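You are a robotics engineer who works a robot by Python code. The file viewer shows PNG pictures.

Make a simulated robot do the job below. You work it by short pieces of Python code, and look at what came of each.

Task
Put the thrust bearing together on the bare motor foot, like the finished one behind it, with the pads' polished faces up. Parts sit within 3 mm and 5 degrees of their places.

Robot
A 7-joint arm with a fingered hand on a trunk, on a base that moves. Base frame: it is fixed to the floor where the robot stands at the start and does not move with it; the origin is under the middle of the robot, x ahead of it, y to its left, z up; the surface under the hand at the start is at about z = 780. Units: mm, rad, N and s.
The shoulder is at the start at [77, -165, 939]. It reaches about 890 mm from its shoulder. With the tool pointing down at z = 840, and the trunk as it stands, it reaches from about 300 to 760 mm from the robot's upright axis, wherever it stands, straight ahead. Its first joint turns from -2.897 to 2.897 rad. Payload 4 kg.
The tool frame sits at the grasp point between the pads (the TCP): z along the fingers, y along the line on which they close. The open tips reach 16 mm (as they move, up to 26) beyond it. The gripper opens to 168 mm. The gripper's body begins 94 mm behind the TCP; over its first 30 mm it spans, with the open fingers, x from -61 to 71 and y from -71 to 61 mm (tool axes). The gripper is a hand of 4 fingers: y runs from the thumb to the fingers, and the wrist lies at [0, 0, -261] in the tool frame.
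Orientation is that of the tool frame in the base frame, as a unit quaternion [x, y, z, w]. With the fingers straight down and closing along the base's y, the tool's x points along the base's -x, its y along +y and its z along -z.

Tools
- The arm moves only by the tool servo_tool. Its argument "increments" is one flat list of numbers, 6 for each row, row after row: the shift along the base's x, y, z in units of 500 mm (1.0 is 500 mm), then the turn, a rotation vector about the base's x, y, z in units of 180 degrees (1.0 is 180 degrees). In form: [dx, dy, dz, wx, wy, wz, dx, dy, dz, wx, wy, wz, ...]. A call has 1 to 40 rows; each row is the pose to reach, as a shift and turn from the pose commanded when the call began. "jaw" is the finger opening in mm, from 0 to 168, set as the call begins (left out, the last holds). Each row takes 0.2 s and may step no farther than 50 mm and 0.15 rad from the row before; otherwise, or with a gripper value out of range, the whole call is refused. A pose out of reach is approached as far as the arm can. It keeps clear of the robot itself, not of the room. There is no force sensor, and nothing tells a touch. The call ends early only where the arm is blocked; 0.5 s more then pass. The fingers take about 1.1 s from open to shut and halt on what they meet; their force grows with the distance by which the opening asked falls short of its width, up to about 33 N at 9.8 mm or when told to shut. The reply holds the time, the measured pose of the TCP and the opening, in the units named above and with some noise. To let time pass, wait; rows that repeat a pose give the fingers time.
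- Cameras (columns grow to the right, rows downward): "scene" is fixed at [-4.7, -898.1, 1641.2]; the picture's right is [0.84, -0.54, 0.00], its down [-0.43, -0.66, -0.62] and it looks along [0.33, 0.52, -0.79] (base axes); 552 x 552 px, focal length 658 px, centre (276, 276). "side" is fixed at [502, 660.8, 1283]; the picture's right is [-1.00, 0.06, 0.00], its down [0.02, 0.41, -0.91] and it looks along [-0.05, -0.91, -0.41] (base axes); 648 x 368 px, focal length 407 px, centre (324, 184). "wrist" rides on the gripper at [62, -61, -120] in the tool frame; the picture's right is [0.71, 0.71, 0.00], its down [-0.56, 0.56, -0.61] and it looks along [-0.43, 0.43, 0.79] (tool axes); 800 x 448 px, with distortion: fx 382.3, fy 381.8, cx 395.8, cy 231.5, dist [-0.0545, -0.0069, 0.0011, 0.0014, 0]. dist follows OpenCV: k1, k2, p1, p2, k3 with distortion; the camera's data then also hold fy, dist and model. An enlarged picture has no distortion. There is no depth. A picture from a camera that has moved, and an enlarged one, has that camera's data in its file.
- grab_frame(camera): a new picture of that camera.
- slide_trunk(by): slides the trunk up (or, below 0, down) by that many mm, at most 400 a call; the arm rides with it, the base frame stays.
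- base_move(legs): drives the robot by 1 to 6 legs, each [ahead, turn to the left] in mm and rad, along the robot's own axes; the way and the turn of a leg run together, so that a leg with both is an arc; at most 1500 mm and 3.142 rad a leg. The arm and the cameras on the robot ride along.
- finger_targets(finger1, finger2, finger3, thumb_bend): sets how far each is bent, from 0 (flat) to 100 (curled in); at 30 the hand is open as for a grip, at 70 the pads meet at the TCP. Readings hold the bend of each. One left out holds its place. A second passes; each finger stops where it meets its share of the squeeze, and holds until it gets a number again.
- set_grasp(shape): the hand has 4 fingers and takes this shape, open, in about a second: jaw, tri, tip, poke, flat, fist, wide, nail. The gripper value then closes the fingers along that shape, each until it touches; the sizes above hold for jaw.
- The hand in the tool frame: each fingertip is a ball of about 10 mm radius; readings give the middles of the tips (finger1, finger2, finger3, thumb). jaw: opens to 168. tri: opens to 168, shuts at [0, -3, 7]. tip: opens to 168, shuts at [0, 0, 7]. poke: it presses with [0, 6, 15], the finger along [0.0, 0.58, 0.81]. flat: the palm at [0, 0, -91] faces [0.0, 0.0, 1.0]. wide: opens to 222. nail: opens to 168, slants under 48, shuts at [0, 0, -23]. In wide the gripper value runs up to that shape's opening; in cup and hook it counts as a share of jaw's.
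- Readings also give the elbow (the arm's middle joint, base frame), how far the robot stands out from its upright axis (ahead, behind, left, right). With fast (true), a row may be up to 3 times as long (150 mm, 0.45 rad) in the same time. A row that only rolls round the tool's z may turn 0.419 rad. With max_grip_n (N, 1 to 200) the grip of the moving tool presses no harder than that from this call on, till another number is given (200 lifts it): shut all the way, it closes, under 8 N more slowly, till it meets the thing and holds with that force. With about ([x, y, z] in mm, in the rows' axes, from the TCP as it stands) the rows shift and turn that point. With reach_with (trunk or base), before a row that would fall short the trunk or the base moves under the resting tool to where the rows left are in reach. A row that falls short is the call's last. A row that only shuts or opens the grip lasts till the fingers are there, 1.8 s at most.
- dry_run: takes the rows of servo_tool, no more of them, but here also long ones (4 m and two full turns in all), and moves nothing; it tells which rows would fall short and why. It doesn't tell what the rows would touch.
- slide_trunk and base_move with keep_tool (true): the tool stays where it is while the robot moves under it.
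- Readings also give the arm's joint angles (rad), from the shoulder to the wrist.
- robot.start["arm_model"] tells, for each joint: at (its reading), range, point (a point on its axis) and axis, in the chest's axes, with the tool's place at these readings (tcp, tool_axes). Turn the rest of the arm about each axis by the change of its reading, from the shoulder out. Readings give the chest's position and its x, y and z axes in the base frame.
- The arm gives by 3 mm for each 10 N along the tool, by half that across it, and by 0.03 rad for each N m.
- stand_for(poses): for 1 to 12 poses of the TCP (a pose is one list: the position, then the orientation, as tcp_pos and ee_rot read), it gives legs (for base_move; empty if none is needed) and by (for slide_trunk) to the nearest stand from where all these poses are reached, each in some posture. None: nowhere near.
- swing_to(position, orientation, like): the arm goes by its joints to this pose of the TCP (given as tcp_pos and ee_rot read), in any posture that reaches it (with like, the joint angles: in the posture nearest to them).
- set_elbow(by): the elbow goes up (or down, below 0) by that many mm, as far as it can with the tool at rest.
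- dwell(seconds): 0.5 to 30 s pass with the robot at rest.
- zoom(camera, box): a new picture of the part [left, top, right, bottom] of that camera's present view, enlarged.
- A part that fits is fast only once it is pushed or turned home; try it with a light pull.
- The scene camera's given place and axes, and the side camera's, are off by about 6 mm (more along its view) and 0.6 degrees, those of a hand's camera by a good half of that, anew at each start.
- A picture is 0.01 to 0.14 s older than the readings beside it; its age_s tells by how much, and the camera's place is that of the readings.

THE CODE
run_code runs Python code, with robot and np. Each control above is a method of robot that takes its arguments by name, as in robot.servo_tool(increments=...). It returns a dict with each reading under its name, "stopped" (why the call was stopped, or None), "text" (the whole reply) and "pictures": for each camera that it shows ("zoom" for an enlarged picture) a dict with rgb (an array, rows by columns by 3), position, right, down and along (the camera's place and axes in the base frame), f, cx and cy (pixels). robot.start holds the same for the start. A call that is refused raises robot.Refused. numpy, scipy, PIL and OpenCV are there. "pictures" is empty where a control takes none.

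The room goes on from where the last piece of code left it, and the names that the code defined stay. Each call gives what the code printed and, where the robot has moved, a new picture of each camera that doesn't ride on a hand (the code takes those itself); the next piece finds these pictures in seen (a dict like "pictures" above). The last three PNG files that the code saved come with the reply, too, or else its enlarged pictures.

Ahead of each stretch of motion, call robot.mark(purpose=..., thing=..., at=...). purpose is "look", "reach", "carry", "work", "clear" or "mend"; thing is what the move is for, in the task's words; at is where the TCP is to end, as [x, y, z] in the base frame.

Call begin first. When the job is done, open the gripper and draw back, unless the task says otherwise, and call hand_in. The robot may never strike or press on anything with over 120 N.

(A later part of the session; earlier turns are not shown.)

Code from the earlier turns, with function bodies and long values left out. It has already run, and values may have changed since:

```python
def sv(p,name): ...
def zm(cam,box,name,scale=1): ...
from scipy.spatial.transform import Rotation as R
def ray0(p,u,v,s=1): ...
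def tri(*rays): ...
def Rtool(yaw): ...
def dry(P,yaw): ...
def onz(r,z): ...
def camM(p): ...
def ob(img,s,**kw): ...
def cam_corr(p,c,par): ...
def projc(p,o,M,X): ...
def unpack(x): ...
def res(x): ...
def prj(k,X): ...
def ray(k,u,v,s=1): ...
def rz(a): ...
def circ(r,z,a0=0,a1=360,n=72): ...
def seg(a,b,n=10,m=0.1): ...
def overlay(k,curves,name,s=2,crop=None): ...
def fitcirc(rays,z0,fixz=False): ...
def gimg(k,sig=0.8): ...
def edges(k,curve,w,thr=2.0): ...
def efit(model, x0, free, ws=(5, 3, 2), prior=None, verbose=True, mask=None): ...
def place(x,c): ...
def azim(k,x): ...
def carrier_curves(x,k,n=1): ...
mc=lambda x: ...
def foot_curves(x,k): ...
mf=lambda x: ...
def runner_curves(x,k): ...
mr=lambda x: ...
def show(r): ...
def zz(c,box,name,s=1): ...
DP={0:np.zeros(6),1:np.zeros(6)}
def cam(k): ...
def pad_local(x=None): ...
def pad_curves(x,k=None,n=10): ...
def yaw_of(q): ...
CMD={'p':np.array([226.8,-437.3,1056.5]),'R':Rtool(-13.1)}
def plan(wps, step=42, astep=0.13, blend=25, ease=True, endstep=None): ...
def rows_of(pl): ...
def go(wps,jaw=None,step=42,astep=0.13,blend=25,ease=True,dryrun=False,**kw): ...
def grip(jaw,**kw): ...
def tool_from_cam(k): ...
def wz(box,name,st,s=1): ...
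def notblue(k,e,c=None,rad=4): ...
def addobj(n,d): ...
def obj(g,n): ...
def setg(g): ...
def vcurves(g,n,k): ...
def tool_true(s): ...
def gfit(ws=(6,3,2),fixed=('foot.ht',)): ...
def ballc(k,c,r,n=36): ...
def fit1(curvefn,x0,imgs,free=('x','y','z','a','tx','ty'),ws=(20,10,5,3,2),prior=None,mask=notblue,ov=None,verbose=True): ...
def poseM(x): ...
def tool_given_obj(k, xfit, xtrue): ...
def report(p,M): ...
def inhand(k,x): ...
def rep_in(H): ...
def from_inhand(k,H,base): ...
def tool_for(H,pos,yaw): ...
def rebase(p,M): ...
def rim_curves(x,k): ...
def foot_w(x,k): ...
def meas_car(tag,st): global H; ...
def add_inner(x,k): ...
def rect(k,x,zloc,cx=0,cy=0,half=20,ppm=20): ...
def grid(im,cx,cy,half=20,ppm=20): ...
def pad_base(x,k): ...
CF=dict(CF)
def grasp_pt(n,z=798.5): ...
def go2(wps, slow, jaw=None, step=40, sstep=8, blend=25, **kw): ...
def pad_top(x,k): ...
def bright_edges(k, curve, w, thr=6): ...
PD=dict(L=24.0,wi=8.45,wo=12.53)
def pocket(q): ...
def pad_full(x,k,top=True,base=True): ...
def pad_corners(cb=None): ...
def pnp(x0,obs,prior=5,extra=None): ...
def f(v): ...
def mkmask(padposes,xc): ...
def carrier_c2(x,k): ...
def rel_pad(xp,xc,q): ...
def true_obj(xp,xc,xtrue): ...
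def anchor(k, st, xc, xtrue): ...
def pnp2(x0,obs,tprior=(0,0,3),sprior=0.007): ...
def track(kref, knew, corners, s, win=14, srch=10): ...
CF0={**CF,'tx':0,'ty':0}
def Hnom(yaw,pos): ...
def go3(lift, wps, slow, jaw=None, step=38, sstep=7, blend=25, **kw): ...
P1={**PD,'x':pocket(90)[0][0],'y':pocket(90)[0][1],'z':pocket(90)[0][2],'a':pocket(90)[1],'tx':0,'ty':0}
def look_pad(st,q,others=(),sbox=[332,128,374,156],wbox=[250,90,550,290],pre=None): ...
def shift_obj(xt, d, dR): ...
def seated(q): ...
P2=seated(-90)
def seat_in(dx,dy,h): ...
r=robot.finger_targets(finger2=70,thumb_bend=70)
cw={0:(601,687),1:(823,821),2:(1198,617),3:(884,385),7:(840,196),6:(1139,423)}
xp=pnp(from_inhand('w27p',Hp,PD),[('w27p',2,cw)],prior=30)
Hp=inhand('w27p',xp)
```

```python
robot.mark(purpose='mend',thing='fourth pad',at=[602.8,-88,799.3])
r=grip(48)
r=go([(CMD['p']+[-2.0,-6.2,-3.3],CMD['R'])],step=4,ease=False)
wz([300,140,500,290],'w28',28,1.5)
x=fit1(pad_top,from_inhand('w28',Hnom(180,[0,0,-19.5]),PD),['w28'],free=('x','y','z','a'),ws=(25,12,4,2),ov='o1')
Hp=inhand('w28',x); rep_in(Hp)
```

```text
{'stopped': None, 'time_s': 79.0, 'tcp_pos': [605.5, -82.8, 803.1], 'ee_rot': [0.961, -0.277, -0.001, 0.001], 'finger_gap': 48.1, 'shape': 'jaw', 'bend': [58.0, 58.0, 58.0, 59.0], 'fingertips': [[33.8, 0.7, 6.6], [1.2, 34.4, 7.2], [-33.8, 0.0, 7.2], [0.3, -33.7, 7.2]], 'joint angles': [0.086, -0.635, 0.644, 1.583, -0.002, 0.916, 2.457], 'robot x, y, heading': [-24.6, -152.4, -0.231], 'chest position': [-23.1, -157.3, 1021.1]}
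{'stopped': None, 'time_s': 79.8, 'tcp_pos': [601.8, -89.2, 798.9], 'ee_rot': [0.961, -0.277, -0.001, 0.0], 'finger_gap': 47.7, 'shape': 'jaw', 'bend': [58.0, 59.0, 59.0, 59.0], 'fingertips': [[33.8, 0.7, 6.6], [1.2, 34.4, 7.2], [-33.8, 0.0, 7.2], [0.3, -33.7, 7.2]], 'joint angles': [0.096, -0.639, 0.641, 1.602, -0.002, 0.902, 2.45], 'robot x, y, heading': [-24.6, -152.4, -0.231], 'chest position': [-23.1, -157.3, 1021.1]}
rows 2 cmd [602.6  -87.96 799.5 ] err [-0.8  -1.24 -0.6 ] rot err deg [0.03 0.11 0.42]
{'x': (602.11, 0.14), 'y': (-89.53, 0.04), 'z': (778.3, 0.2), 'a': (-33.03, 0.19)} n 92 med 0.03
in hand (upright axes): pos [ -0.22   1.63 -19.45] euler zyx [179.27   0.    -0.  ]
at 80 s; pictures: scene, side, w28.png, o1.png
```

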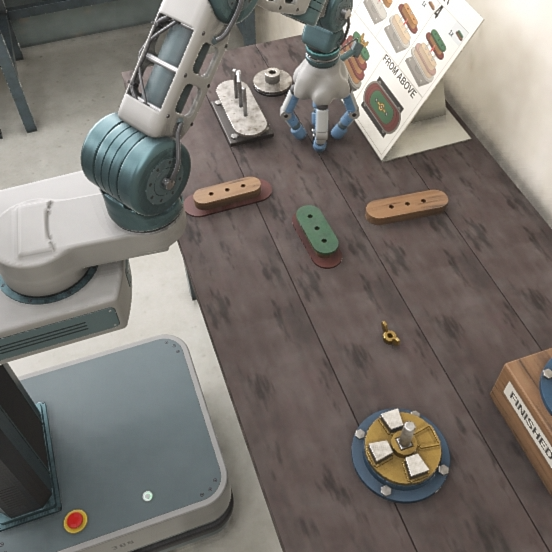

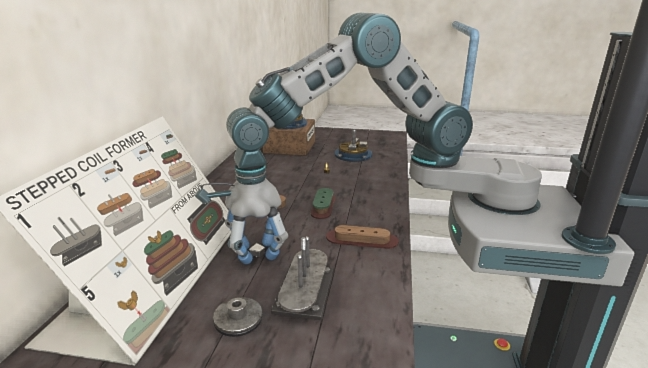

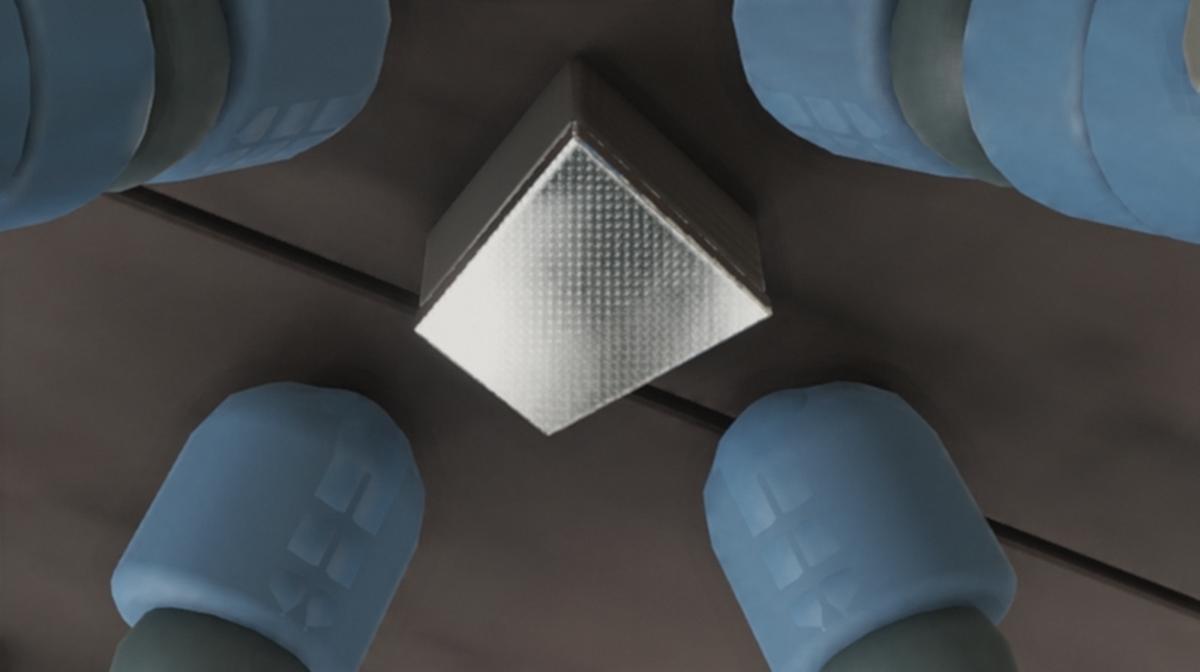

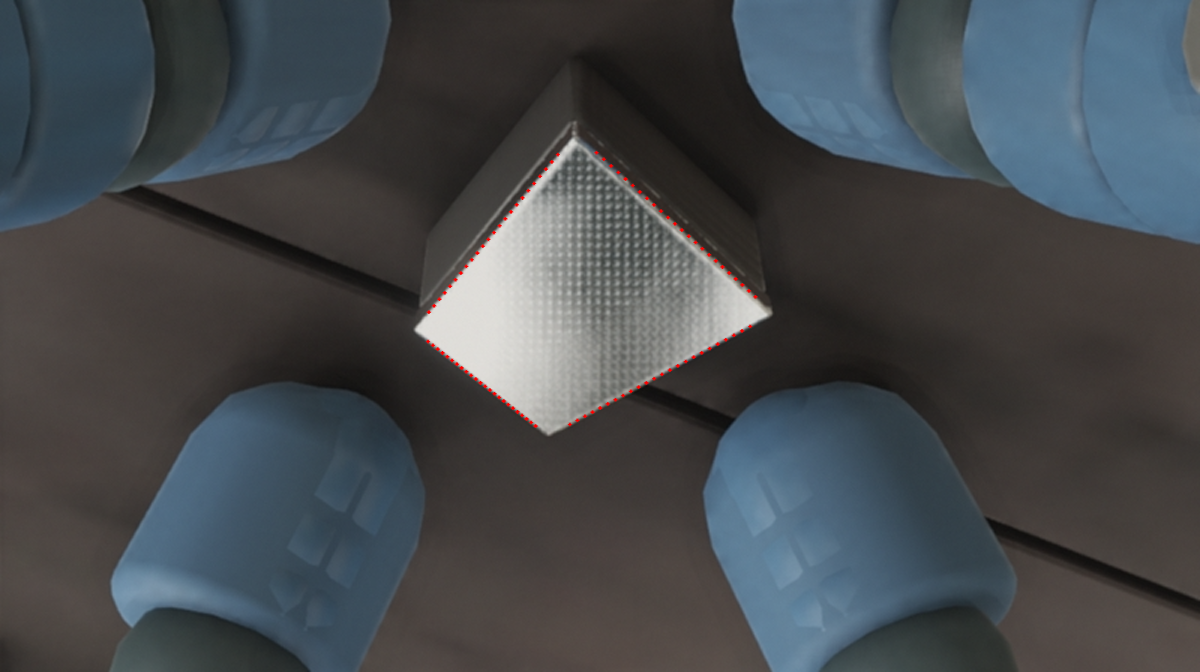

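```python
r=go([(CMD['p']+[-0.6,-1.0,0],CMD['R'])],jaw=0,max_grip_n=14)
pk,pa=pocket(0)
robot.mark(purpose='carry',thing='fourth pad',at=list(map(float,pk+[0,0,19])))
R0=CMD['R']; p0=CMD['p'].copy()
pre=[(p0+[0,0,h],np.zeros(3)) for h in (1.5,5,12)]
CMD['p']=pre[-1][0].copy(); pl=pre+plan([(p0+[-3,-8,20],R0),([550,-200,820],Rtool(-207))],30,0.14,8,True); CMD['p']=p0
r=robot.servo_tool(increments=rows_of(pl)); CMD['p']=pl[-1][0].copy(); CMD['R']=R.from_rotvec(pl[-1][1])*CMD['R']; show(r)
wz([320,135,480,250],'w29p',29,2)
```

```text
{'stopped': None, 'time_s': 80.5, 'tcp_pos': [601.7, -89.1, 799.0], 'ee_rot': [0.961, -0.277, -0.001, 0.001], 'finger_gap': 31.3, 'shape': 'jaw', 'bend': [62.0, 62.0, 63.0, 63.0], 'fingertips': [[25.8, -0.3, 7.4], [-0.2, 26.1, 7.6], [-25.0, -0.2, 6.6], [-0.4, -25.0, 6.5]], 'joint angles': [0.098, -0.641, 0.639, 1.604, -0.002, 0.901, 2.449], 'robot x, y, heading': [-24.6, -152.4, -0.23], 'chest position': [-23.1, -157.3, 1021.1]}
rows 1 cmd [602.   -88.96 799.5 ] err [-0.3  -0.14 -0.5 ] rot err deg [-0.08  0.14  0.42]
{'stopped': None, 'time_s': 83.1, 'tcp_pos': [549.1, -200.0, 819.3], 'ee_rot': [0.972, -0.234, -0.002, 0.001], 'finger_gap': 16.7, 'shape': 'jaw', 'bend': [65.0, 66.0, 66.0, 66.0], 'fingertips': [[20.4, 0.0, 6.6], [-0.4, 17.9, 6.0], [-17.2, -0.5, 6.6], [-0.6, -16.2, 5.5]], 'joint angles': [0.304, -0.675, 0.421, 1.887, 0.003, 0.838, 2.185], 'robot x, y, heading': [-24.6, -152.4, -0.23], 'chest position': [-23.1, -157.3, 1021.1]}
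at 83 s; pictures: scene, side, w29p.png
```

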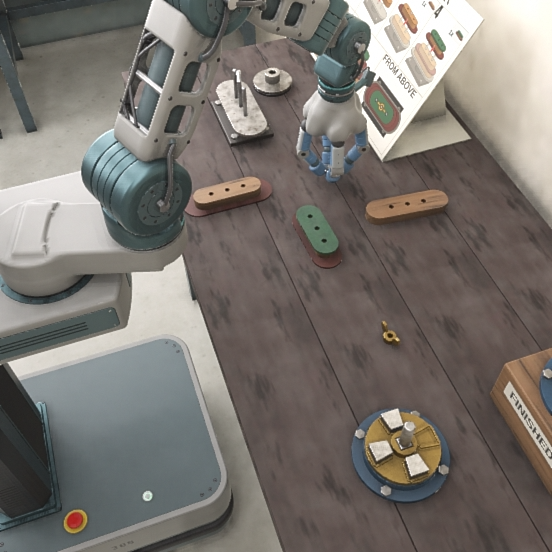

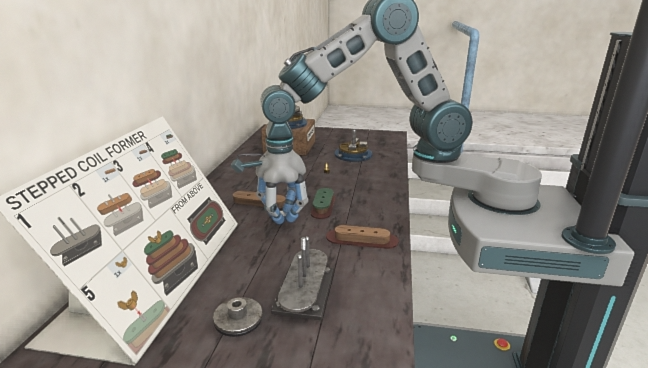

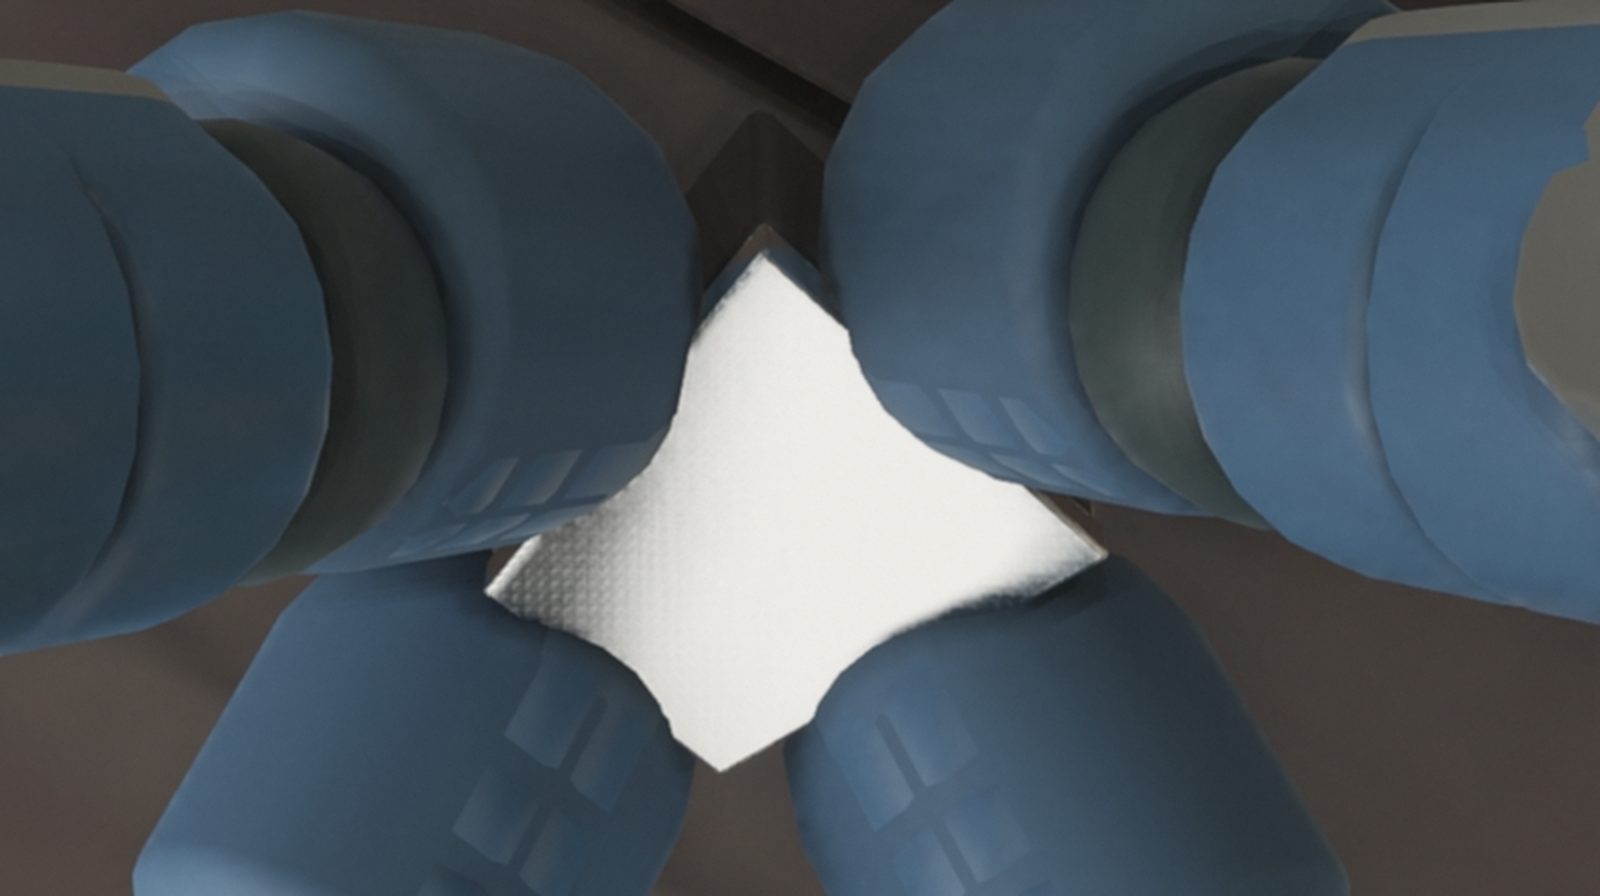

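```python
r=robot.finger_targets(finger1=25,finger3=25); show(r)
wz([320,135,480,250],'w30p',30,2)
```

```text
{'stopped': None, 'time_s': 84.3, 'tcp_pos': [549.1, -200.1, 819.2], 'ee_rot': [0.972, -0.234, -0.002, 0.001], 'finger_gap': 33.4, 'shape': 'fingers', 'bend': [52.0, 66.0, 54.0, 66.0], 'fingertips': [[45.3, 0.0, 12.3], [-0.4, 17.9, 6.0], [-41.6, 0.3, 11.9], [-0.6, -16.2, 5.5]], 'joint angles': [0.302, -0.675, 0.421, 1.887, 0.003, 0.838, 2.185], 'robot x, y, heading': [-24.6, -152.4, -0.231], 'chest position': [-23.1, -157.3, 1021.1]}
at 84 s; pictures: scene, side, w30p.png
```

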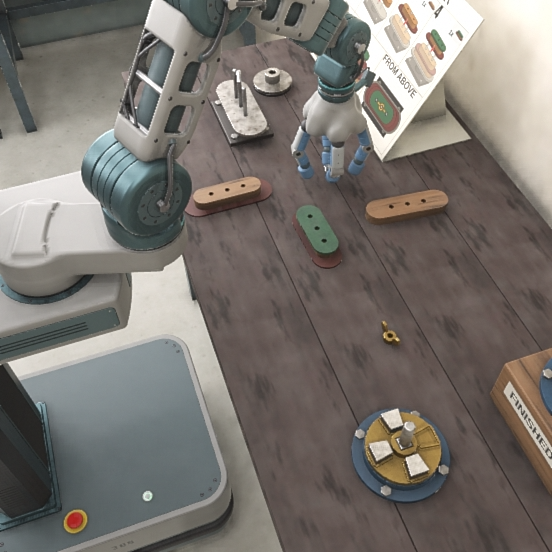

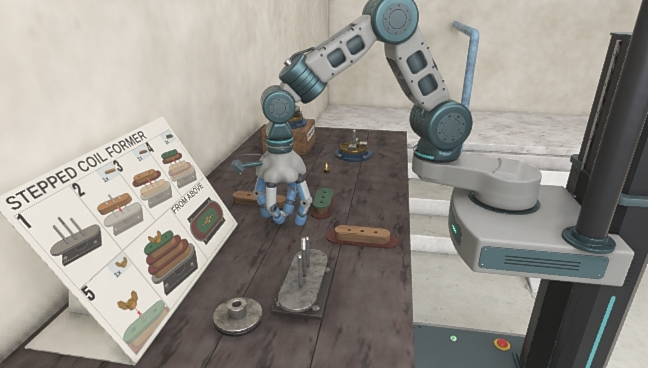

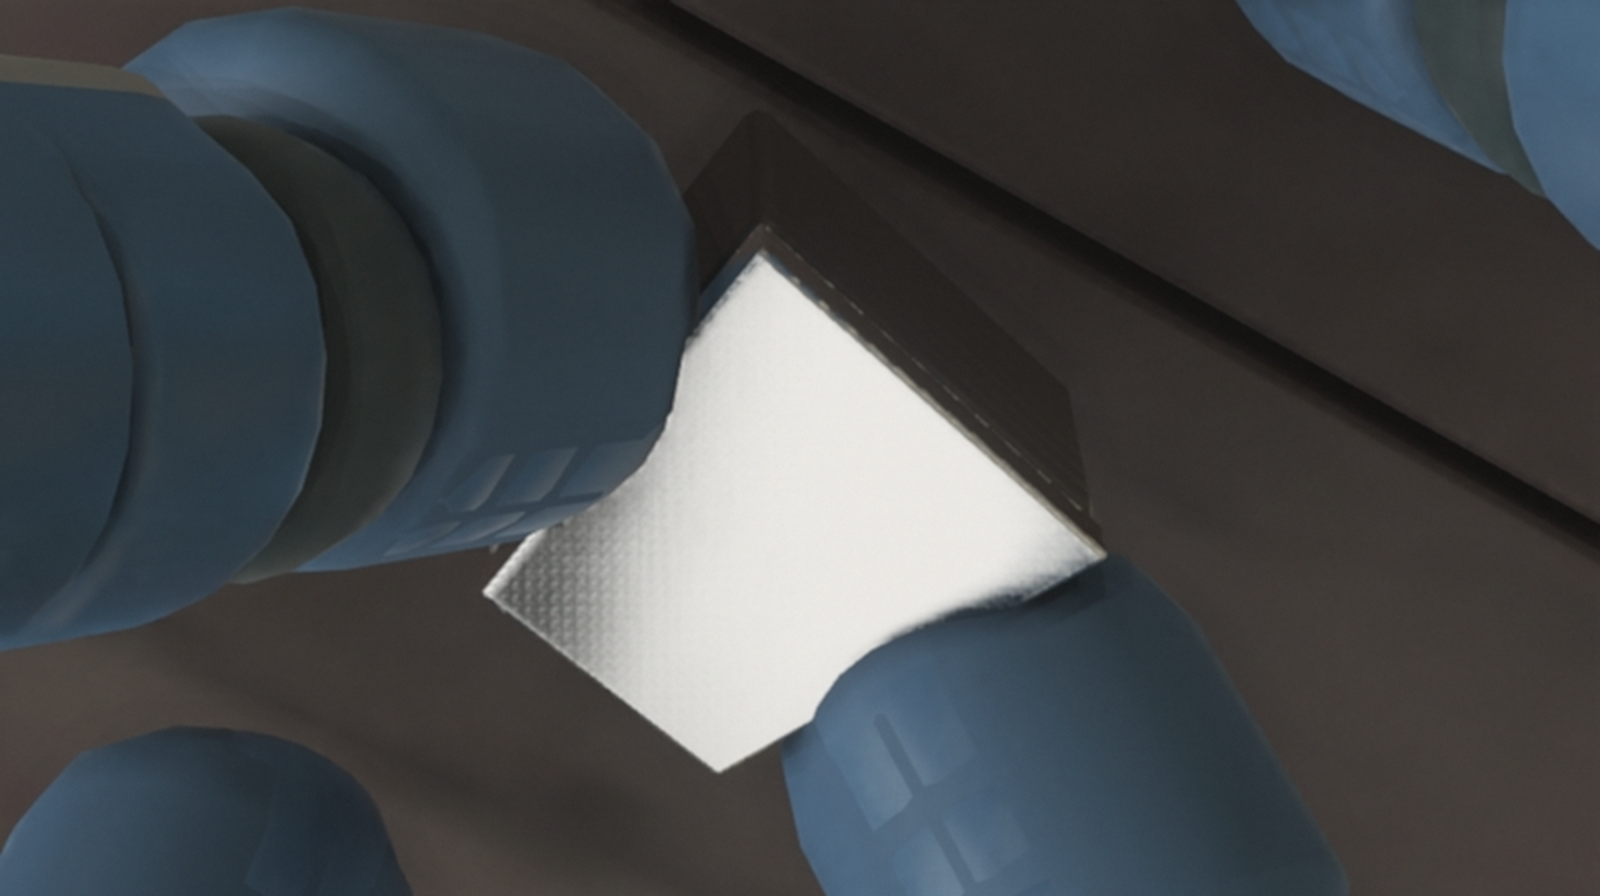

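```python
cw={0:(482,593),1:(719,773),2:(1107,555),3:(762,252),7:(757,109),6:(1068,391)}
xp=pnp(from_inhand('w30p',Hnom(180,[-1,0.5,-19.3]),PD),[('w30p',2,cw)]); Hp=inhand('w30p',xp); rep_in(Hp)
pt,Rt=tool_for(Hp,pk+[0,0,7.4],pa); print(pt,yaw_of(Rt.as_quat()))
r=go([([535,-240,885],Rtool(-205)),([480,-380,908],Rtool(-201)),([pt[0],pt[1],908],Rt)],step=42,blend=40)
```

```text
pnp [ 550.72 -201.7   798.74  -27.48    1.11   -0.74] sd [0.29 0.15 0.41 0.22 0.37 0.39] max 1.15
in hand (upright axes): pos [ -1.3    0.69 -19.73] euler zyx [179.61   0.15  -1.49]
[ 351.19 -692.21  837.24] 167.15689190121398
{'stopped': None, 'time_s': 88.0, 'tcp_pos': [351.2, -692.0, 909.1], 'ee_rot': [0.993, -0.113, -0.004, 0.013], 'finger_gap': 34.4, 'shape': 'fingers', 'bend': [52.0, 66.0, 53.0, 66.0], 'fingertips': [[46.1, 0.2, 11.7], [-0.4, 17.9, 6.0], [-43.1, -0.1, 12.8], [-0.6, -16.2, 5.5]], 'joint angles': [1.019, -0.326, 0.536, 1.37, 0.075, 1.223, 0.805], 'robot x, y, heading': [-24.6, -152.4, -0.231], 'chest position': [-22.9, -154.9, 1021.9]}
rows 16 cmd [ 351.19 -692.21  908.  ] err [0.01 0.21 1.1 ] rot err deg [ 0.01  0.22 -0.14]
at 88 s; pictures: scene, side
```

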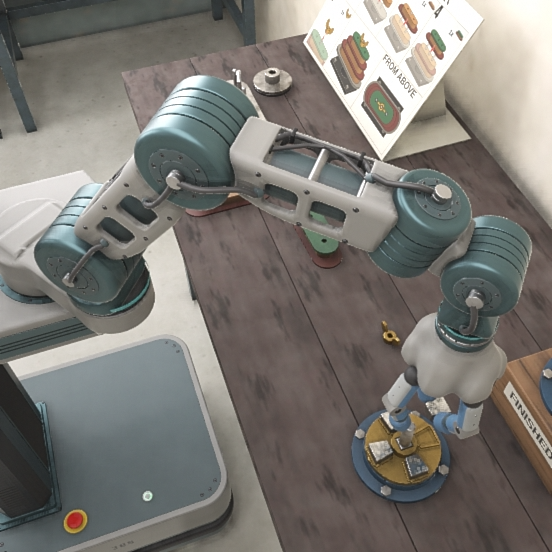

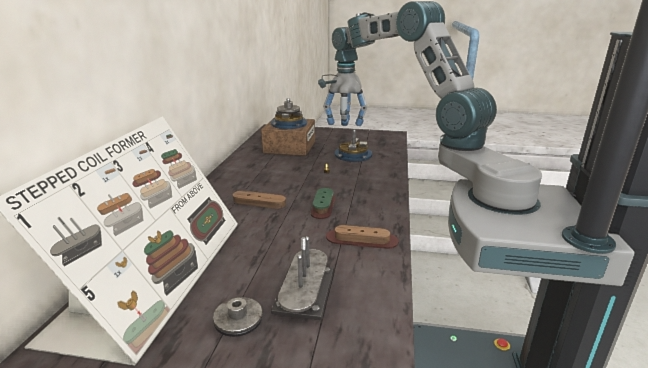

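```python
r=robot.finger_targets(finger1=25,finger3=25); show(r); print(r['text'][:300])
```

```text
{'stopped': None, 'time_s': 89.0, 'tcp_pos': [351.5, -691.8, 909.1], 'ee_rot': [0.993, -0.113, -0.005, 0.013], 'finger_gap': 53.0, 'shape': 'fingers', 'bend': [43.0, 66.0, 44.0, 66.0], 'fingertips': [[65.8, -0.4, 12.2], [-0.4, 17.9, 6.0], [-63.1, 0.2, 11.7], [-0.6, -16.2, 5.5]], 'joint angles': [1.019, -0.328, 0.534, 1.372, 0.077, 1.222, 0.805], 'robot x, y, heading': [-24.6, -152.4, -0.23], 'chest position': [-22.9, -155.0, 1021.9]}
time_s: 89.0
tcp_pos: [351.5, -691.8, 909.1]
ee_rot: [0.993, -0.113, -0.005, 0.013]
finger_gap: 53.0
shape: fingers
bend: [43.0, 66.0, 44.0, 66.0]
fingertips: [[65.8, -0.4, 12.2], [-0.4, 17.9, 6.0], [-63.1, 0.2, 11.7], [-0.6, -16.2, 5.5]]
joint angles: [1.019, -0.328, 0.534, 1.372, 0.077, 1.222, 0.8
at 89 s; pictures: scene, side
```

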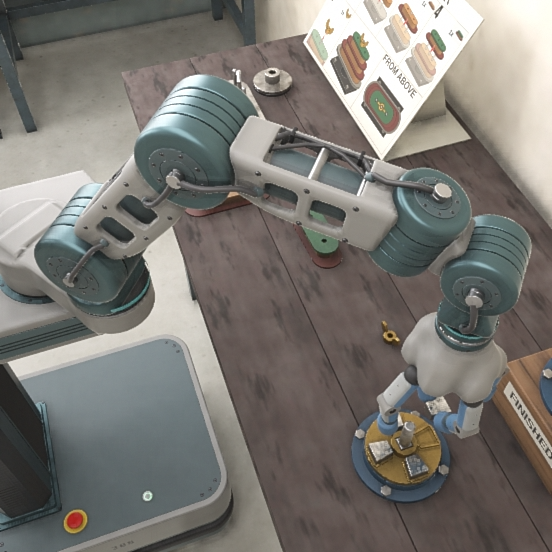

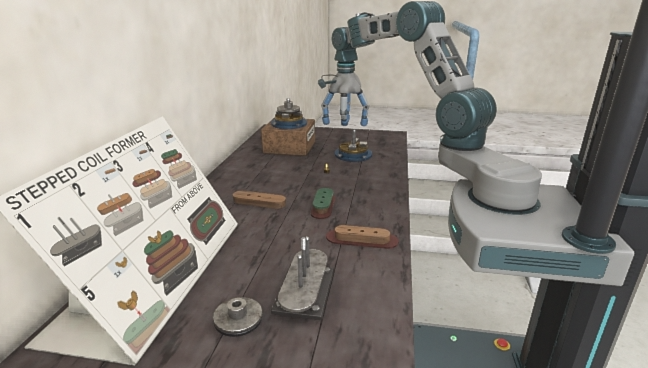

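```python
r=robot.finger_targets(finger3=22); show(r)
```

```text
{'stopped': None, 'time_s': 89.9, 'tcp_pos': [351.5, -691.8, 909.1], 'ee_rot': [0.993, -0.113, -0.005, 0.013], 'finger_gap': 73.1, 'shape': 'fingers', 'bend': [33.0, 66.0, 34.0, 66.0], 'fingertips': [[85.5, 0.8, 6.7], [-0.4, 17.9, 6.0], [-85.0, 0.0, 8.1], [-0.6, -16.2, 5.5]], 'joint angles': [1.019, -0.328, 0.534, 1.372, 0.077, 1.222, 0.805], 'robot x, y, heading': [-24.6, -152.4, -0.231], 'chest position': [-22.9, -155.0, 1021.9]}
at 90 s; pictures: scene, side
```

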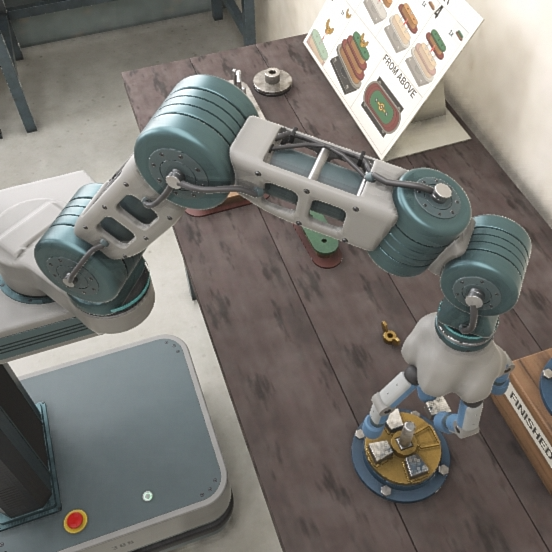

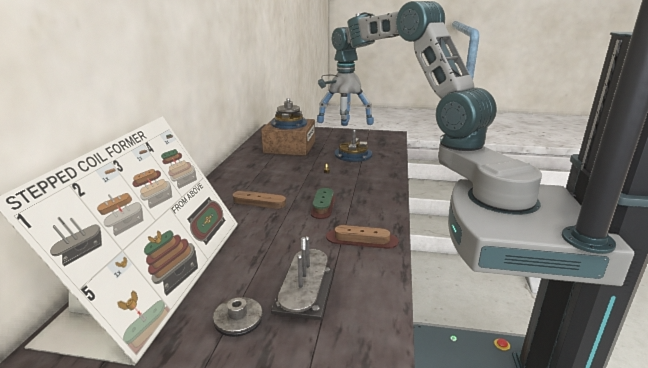

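```python
r=robot.finger_targets(finger3=24); show(r)
assert r['fingertips'][2][0]<-96
CMD['p']=CMD['p']+[0,0,0.5]
r=go2([(pt+[0,0,20],Rt)],pt,step=30,sstep=7)
P3=seated(180)
xt=look_pad(31,0,others=[P1,P2,P3],wbox=[230,90,550,310])
```

```text
{'stopped': None, 'time_s': 90.8, 'tcp_pos': [351.5, -691.8, 909.1], 'ee_rot': [0.993, -0.113, -0.005, 0.013], 'finger_gap': 79.8, 'shape': 'fingers', 'bend': [30.0, 66.0, 30.0, 66.0], 'fingertips': [[93.7, -0.6, 4.6], [-0.4, 17.9, 6.0], [-93.8, 0.6, 5.3], [-0.6, -16.2, 5.5]], 'joint angles': [1.019, -0.328, 0.534, 1.372, 0.077, 1.222, 0.805], 'robot x, y, heading': [-24.6, -152.4, -0.231], 'chest position': [-22.9, -155.0, 1021.9]}
Traceback (most recent call last):
  File "code66", line 3, in <module>
    assert r['fingertips'][2][0]<-96
           ^^^^^^^^^^^^^^^^^^^^^^^^^
AssertionError
at 91 s; pictures: scene, side
```

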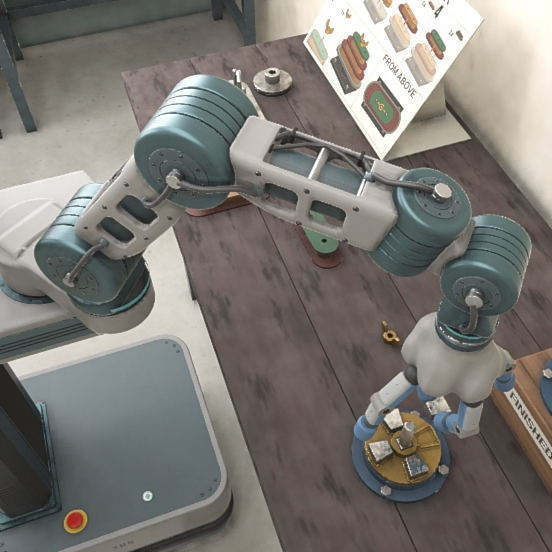

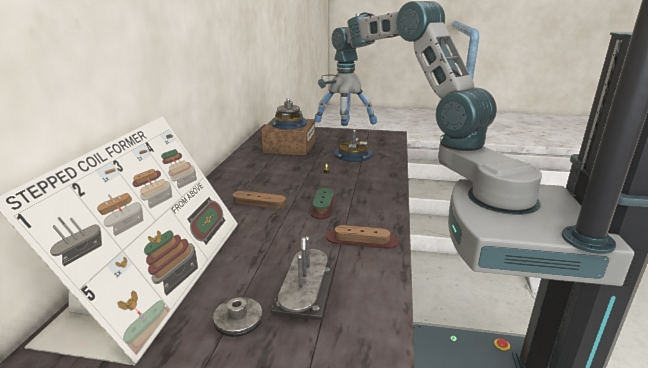

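```python
CMD['p']=CMD['p']+[0,0,0.5]
r=go2([(pt+[0,0,20],Rt)],pt,step=30,sstep=7)
P3=seated(180)
xt=look_pad(31,0,others=[P1,P2,P3],wbox=[230,90,550,310])
```

```text
{'stopped': None, 'time_s': 92.5, 'tcp_pos': [350.4, -693.6, 837.2], 'ee_rot': [0.993, -0.113, -0.006, 0.013], 'finger_gap': 80.3, 'shape': 'fingers', 'bend': [30.0, 66.0, 30.0, 66.0], 'fingertips': [[93.7, -0.6, 4.6], [-0.4, 17.9, 6.0], [-93.8, 0.6, 5.3], [-0.6, -16.2, 5.5]], 'joint angles': [1.063, -0.384, 0.635, 1.466, 0.052, 1.028, 0.846], 'robot x, y, heading': [-24.6, -152.4, -0.231], 'chest position': [-22.9, -155.1, 1021.7]}
rows 7 cmd [ 351.19 -692.21  837.24] err [-0.79 -1.39 -0.04] rot err deg [ 0.01  0.38 -0.14]
{'x': (318.91, 0.11), 'y': (-686.34, 0.17), 'z': (801.32, 0.16), 'a': (-13.36, 0.13), 'tx': (0.45, 0.35), 'ty': (-0.0, 0.11)} n 123 med 0.28
tool [ 351.38 -691.87  835.42] yaw 167.15 tilt(about x,y) [-1.85  0.75]
pad vs pocket: radial,tangential,height [0.05 0.21 5.58]  yaw,pitch,roll [-0.01  0.17 -0.49]  in base [0.1  0.19 5.58]
at 93 s; pictures: scene, side, w31p.png, h31.png, o1.png
```

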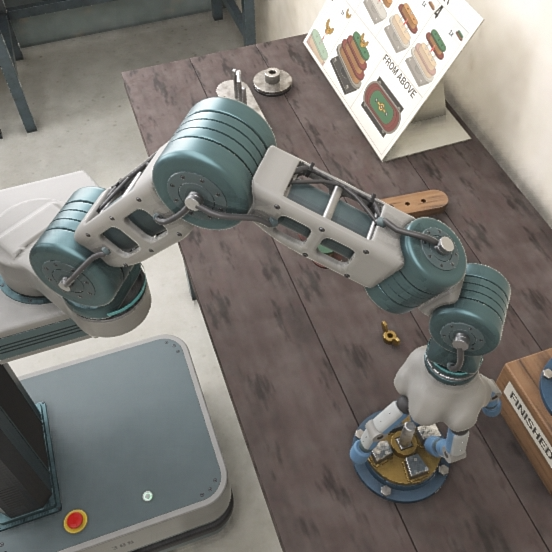

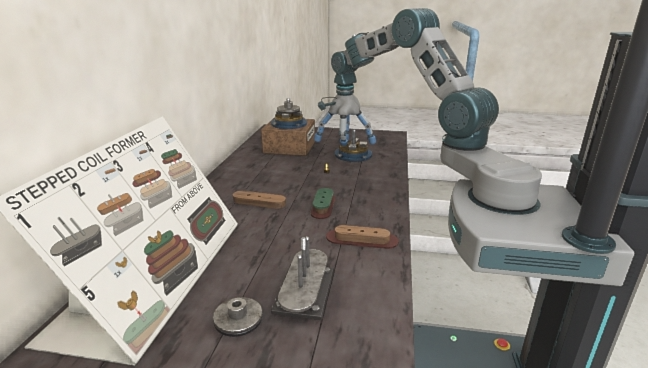

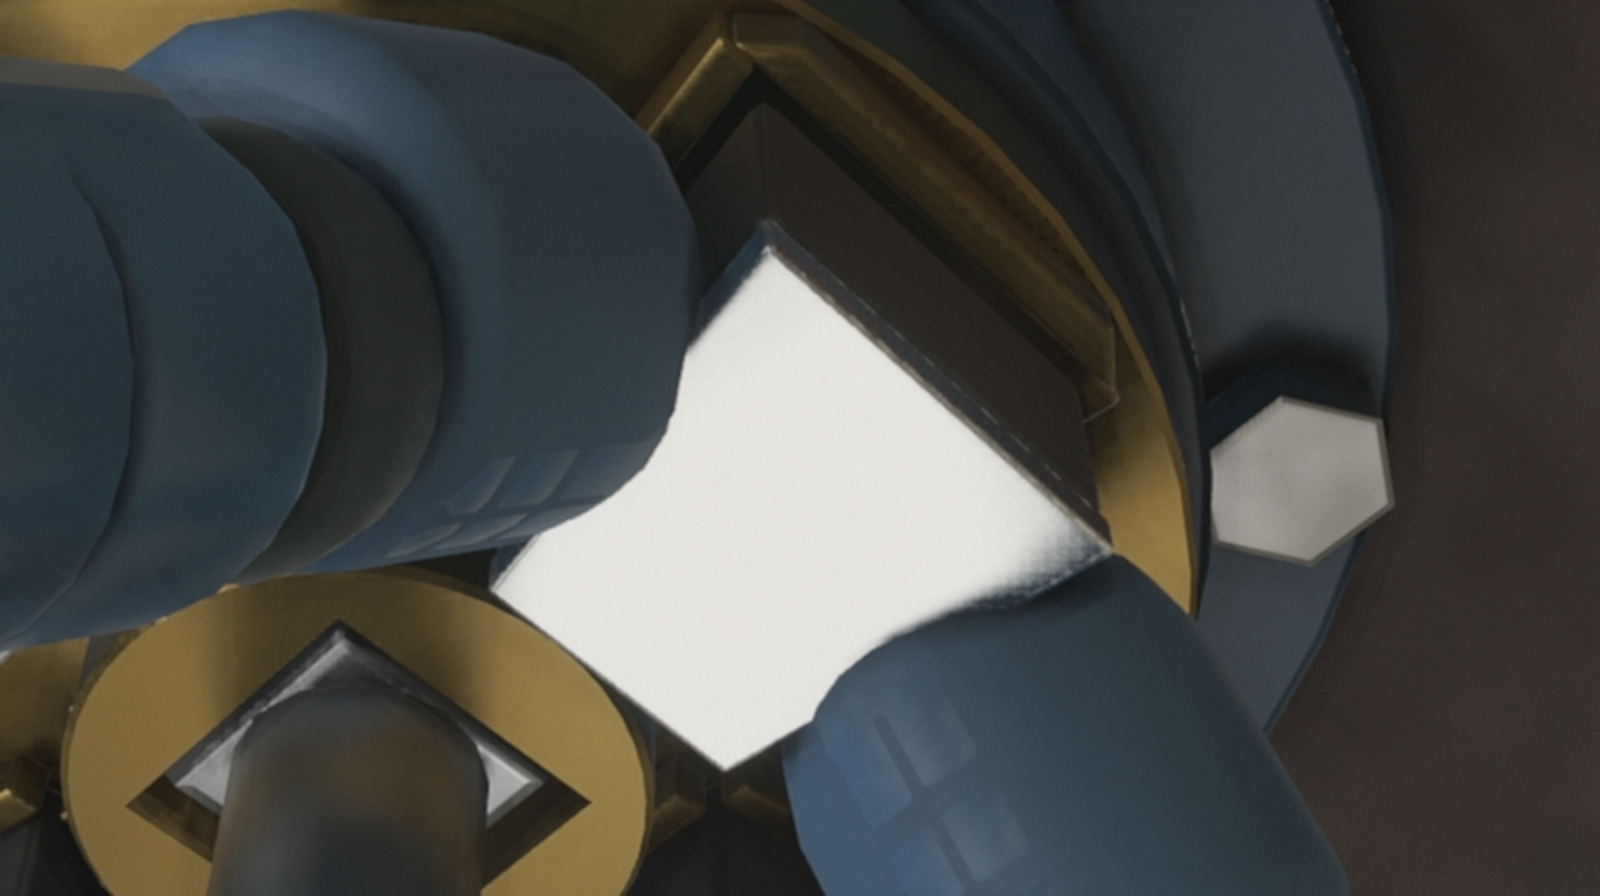

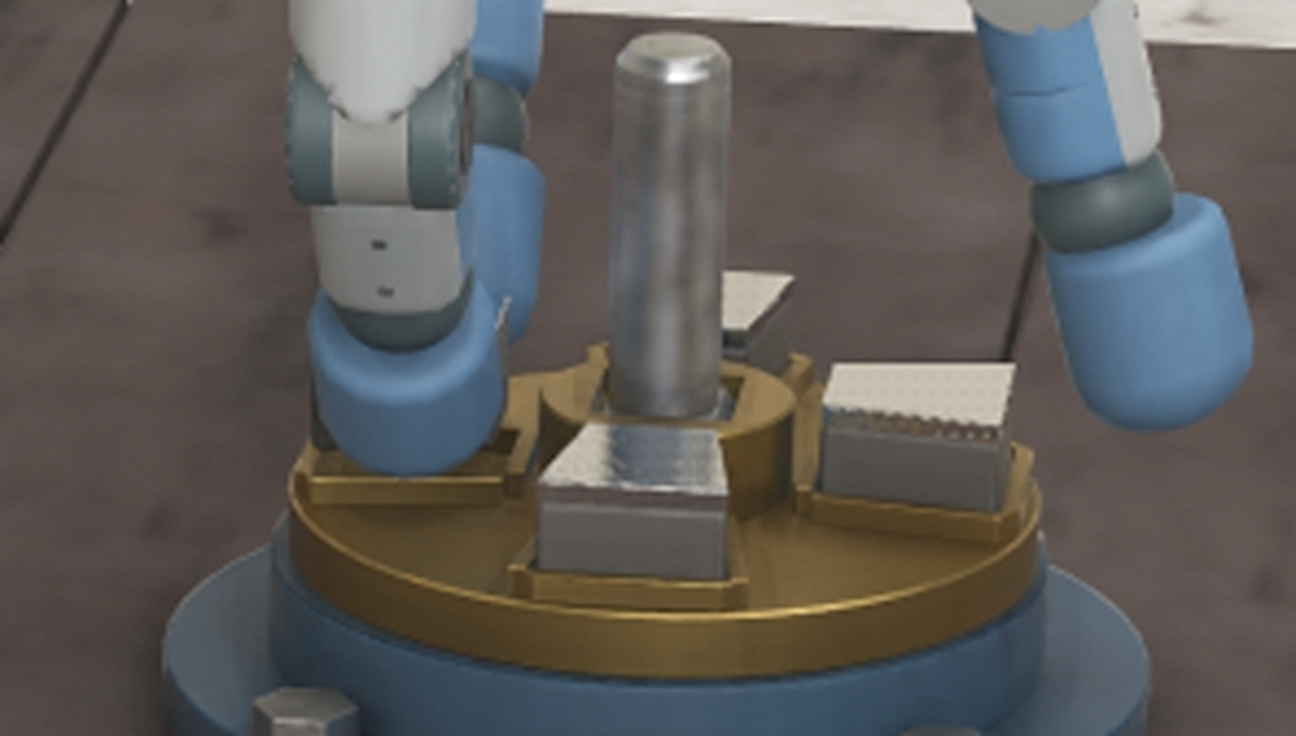

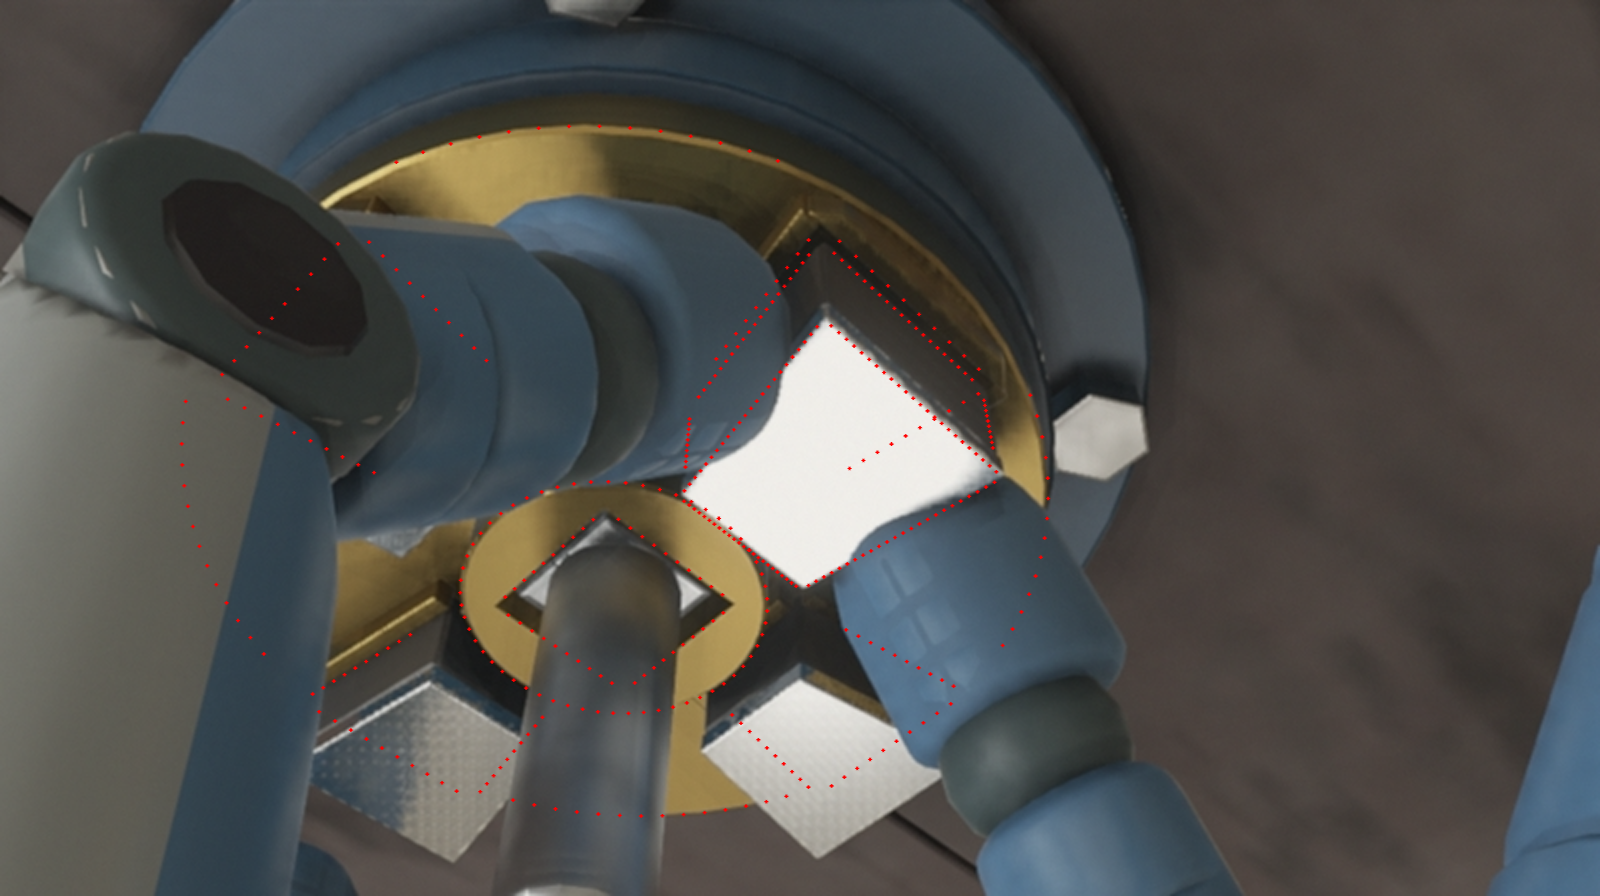

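```python
cw={0:(491,590),1:(725,771),2:(1114,551),3:(769,248),7:(764,103),6:(1075,386)}
d31=DP.pop(31); xp=pnp(from_inhand('w31p',Hp,PD),[('w31p',2,cw)]); Hp=inhand('w31p',xp); rep_in(Hp); DP[31]=d31
xt=pnp(xt,[('w31p',2,cw)]); rel_pad(xt,CF0,0)
zz('side',[335,138,353,154],'h31b',2)
xt2=pnp2(xt,[('w31p',2,cw),('h31',2,{1:(511,298),7:(313,447)})]); dw,e=rel_pad(xt2,CF0,0)
overlay('h31b',[place(xt2,pad_corners())]+carrier_curves(CF,'h31b')[5:],'o2',2)
```

```text
pnp [ 351.46 -694.04  815.15  -13.3     0.09    0.25] sd [0.26 0.21 0.4  0.22 0.38 0.38] max 1.22
in hand (upright axes): pos [ -1.73   0.76 -19.7 ] euler zyx [179.69   0.15  -1.56]
pnp [ 352.64 -693.63  815.74  -13.17   -0.36    0.25] sd [0.26 0.21 0.4  0.22 0.38 0.38] max 1.22
pad vs pocket: radial,tangential,height [0.48 0.14 5.61]  yaw,pitch,roll [ 0.06  0.17 -0.4 ]  in base [0.5  0.02 5.61]
pnp [ 353.38 -693.1   817.07  -13.2    -0.28    0.23] scale 0.9913 sd [0.16 0.14 0.23 0.22 0.37 0.35 0.  ] res [-0.1  1.  -0.2 -0.9  0.6  0.8  0.  -0.4 -0.8 -0.4  0.1  0.7 -1.   0.6 -0.4  0.9 -0.1  0.1 -1.2]
pad vs pocket: radial,tangential,height [1.08 0.82 6.94]  yaw,pitch,roll [ 0.04  0.16 -0.33]  in base [1.23 0.55 6.94]
at 93 s; pictures: h31b.png, o2.png
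```

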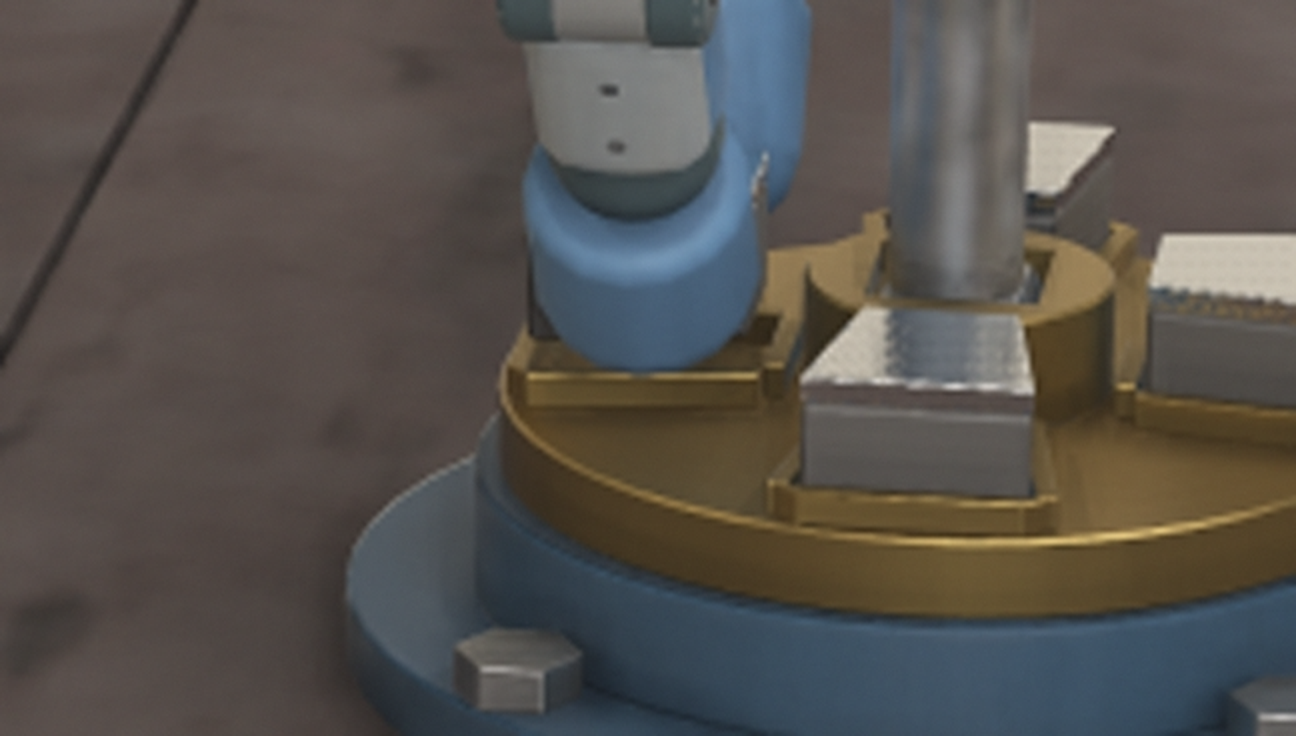

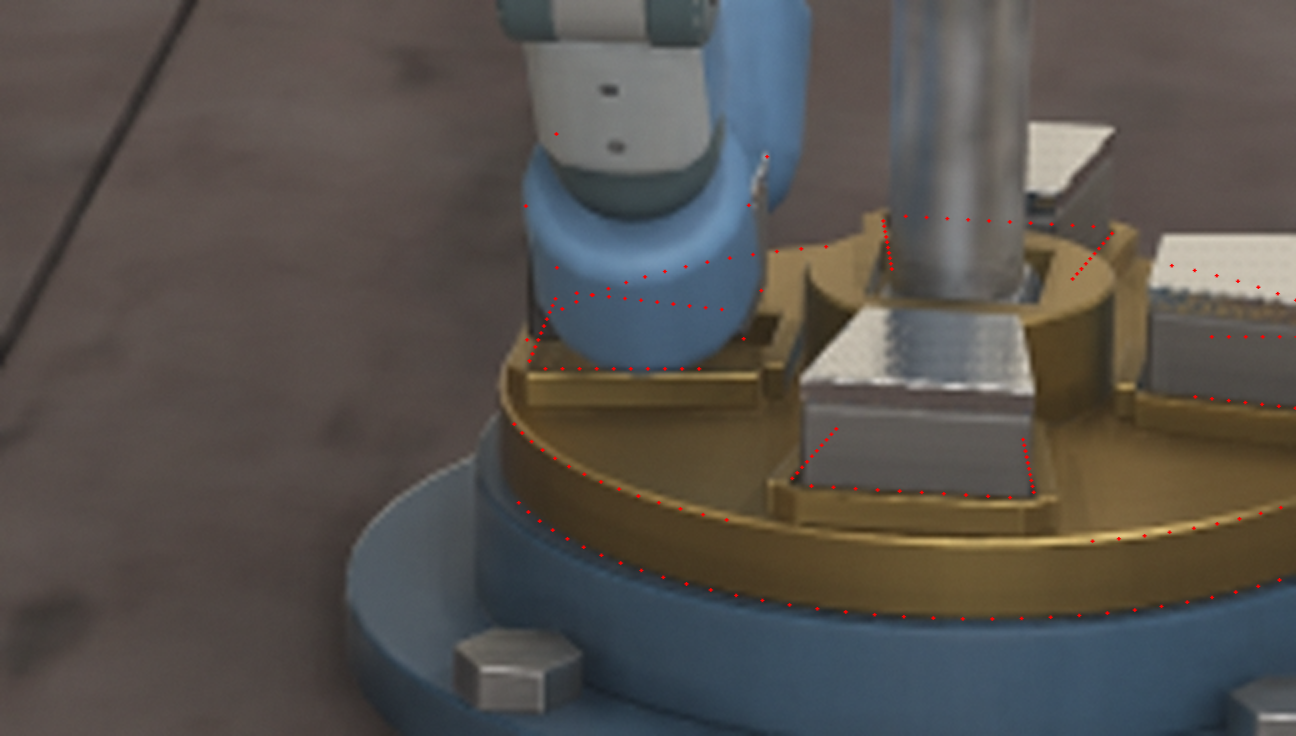

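```python
r=go([(CMD['p']+[-1.15,-0.55,-1.8],CMD['R'])],step=2,ease=False)
xt=look_pad(32,0,others=[P1,P2,P3],wbox=[230,90,550,310])
print(track('w31p','w32p',cw,2))
cs=track('h31','h32',{1:(511,298)},2,win=6,srch=14); print(cs)
xt2=pnp2(xt,[('w32p',2,cw),('h32',2,cs)]); dw,e=rel_pad(xt2,CF0,0)
```

```text
{'stopped': None, 'time_s': 93.3, 'tcp_pos': [351.1, -694.0, 835.5], 'ee_rot': [0.993, -0.113, -0.006, 0.013], 'finger_gap': 80.3, 'shape': 'fingers', 'bend': [30.0, 66.0, 30.0, 66.0], 'fingertips': [[93.7, -0.6, 4.6], [-0.4, 17.9, 6.0], [-93.8, 0.6, 5.3], [-0.6, -16.2, 5.5]], 'joint angles': [1.065, -0.382, 0.641, 1.466, 0.051, 1.025, 0.843], 'robot x, y, heading': [-24.6, -152.4, -0.231], 'chest position': [-22.9, -155.1, 1021.7]}
rows 2 cmd [ 350.04 -692.76  835.44] err [ 1.06 -1.24  0.06] rot err deg [ 0.01  0.38 -0.14]
{'x': (319.47, 0.1), 'y': (-687.6, 0.07), 'z': (801.42, 0.15), 'a': (-13.15, 0.11), 'tx': (0.01, 0.12), 'ty': (0.01, 0.12)} n 117 med 0.25
tool [ 350.59 -693.14  833.14] yaw 166.99 tilt(about x,y) [-1.46  0.76]
pad vs pocket: radial,tangential,height [-0.04 -1.16  3.32]  yaw,pitch,roll [-0.1   0.26 -0.02]  in base [-0.31 -1.12  3.32]
{0: (np.float64(490.2), np.float64(590.2)), 1: (np.float64(724.8), np.float64(770.8)), 2: (np.float64(1115.2), np.float64(551.8)), 3: (np.float64(768.8), np.float64(247.8)), 7: (np.float64(761.2), np.float64(105.8)), 6: (np.float64(1073.8), np.float64(388.2))}
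{1: (np.float64(516.8), np.float64(314.8))}
pnp [ 352.26 -694.48  814.24  -13.35    0.04    0.3 ] scale 0.9948 sd [0.21 0.16 0.29 0.22 0.38 0.38 0.  ] res [ 0.   0.9 -0.1 -1.   0.5  0.7 -0.  -0.5 -0.7 -0.3  0.1  0.8 -0.6  0.6  0.   0.1 -0.7]
pad vs pocket: radial,tangential,height [ 0.3  -0.78  4.11]  yaw,pitch,roll [-0.11  0.3  -0.03]  in base [ 0.11 -0.83  4.11]
at 93 s; pictures: scene, side, w32p.png, h32.png, o1.png
```

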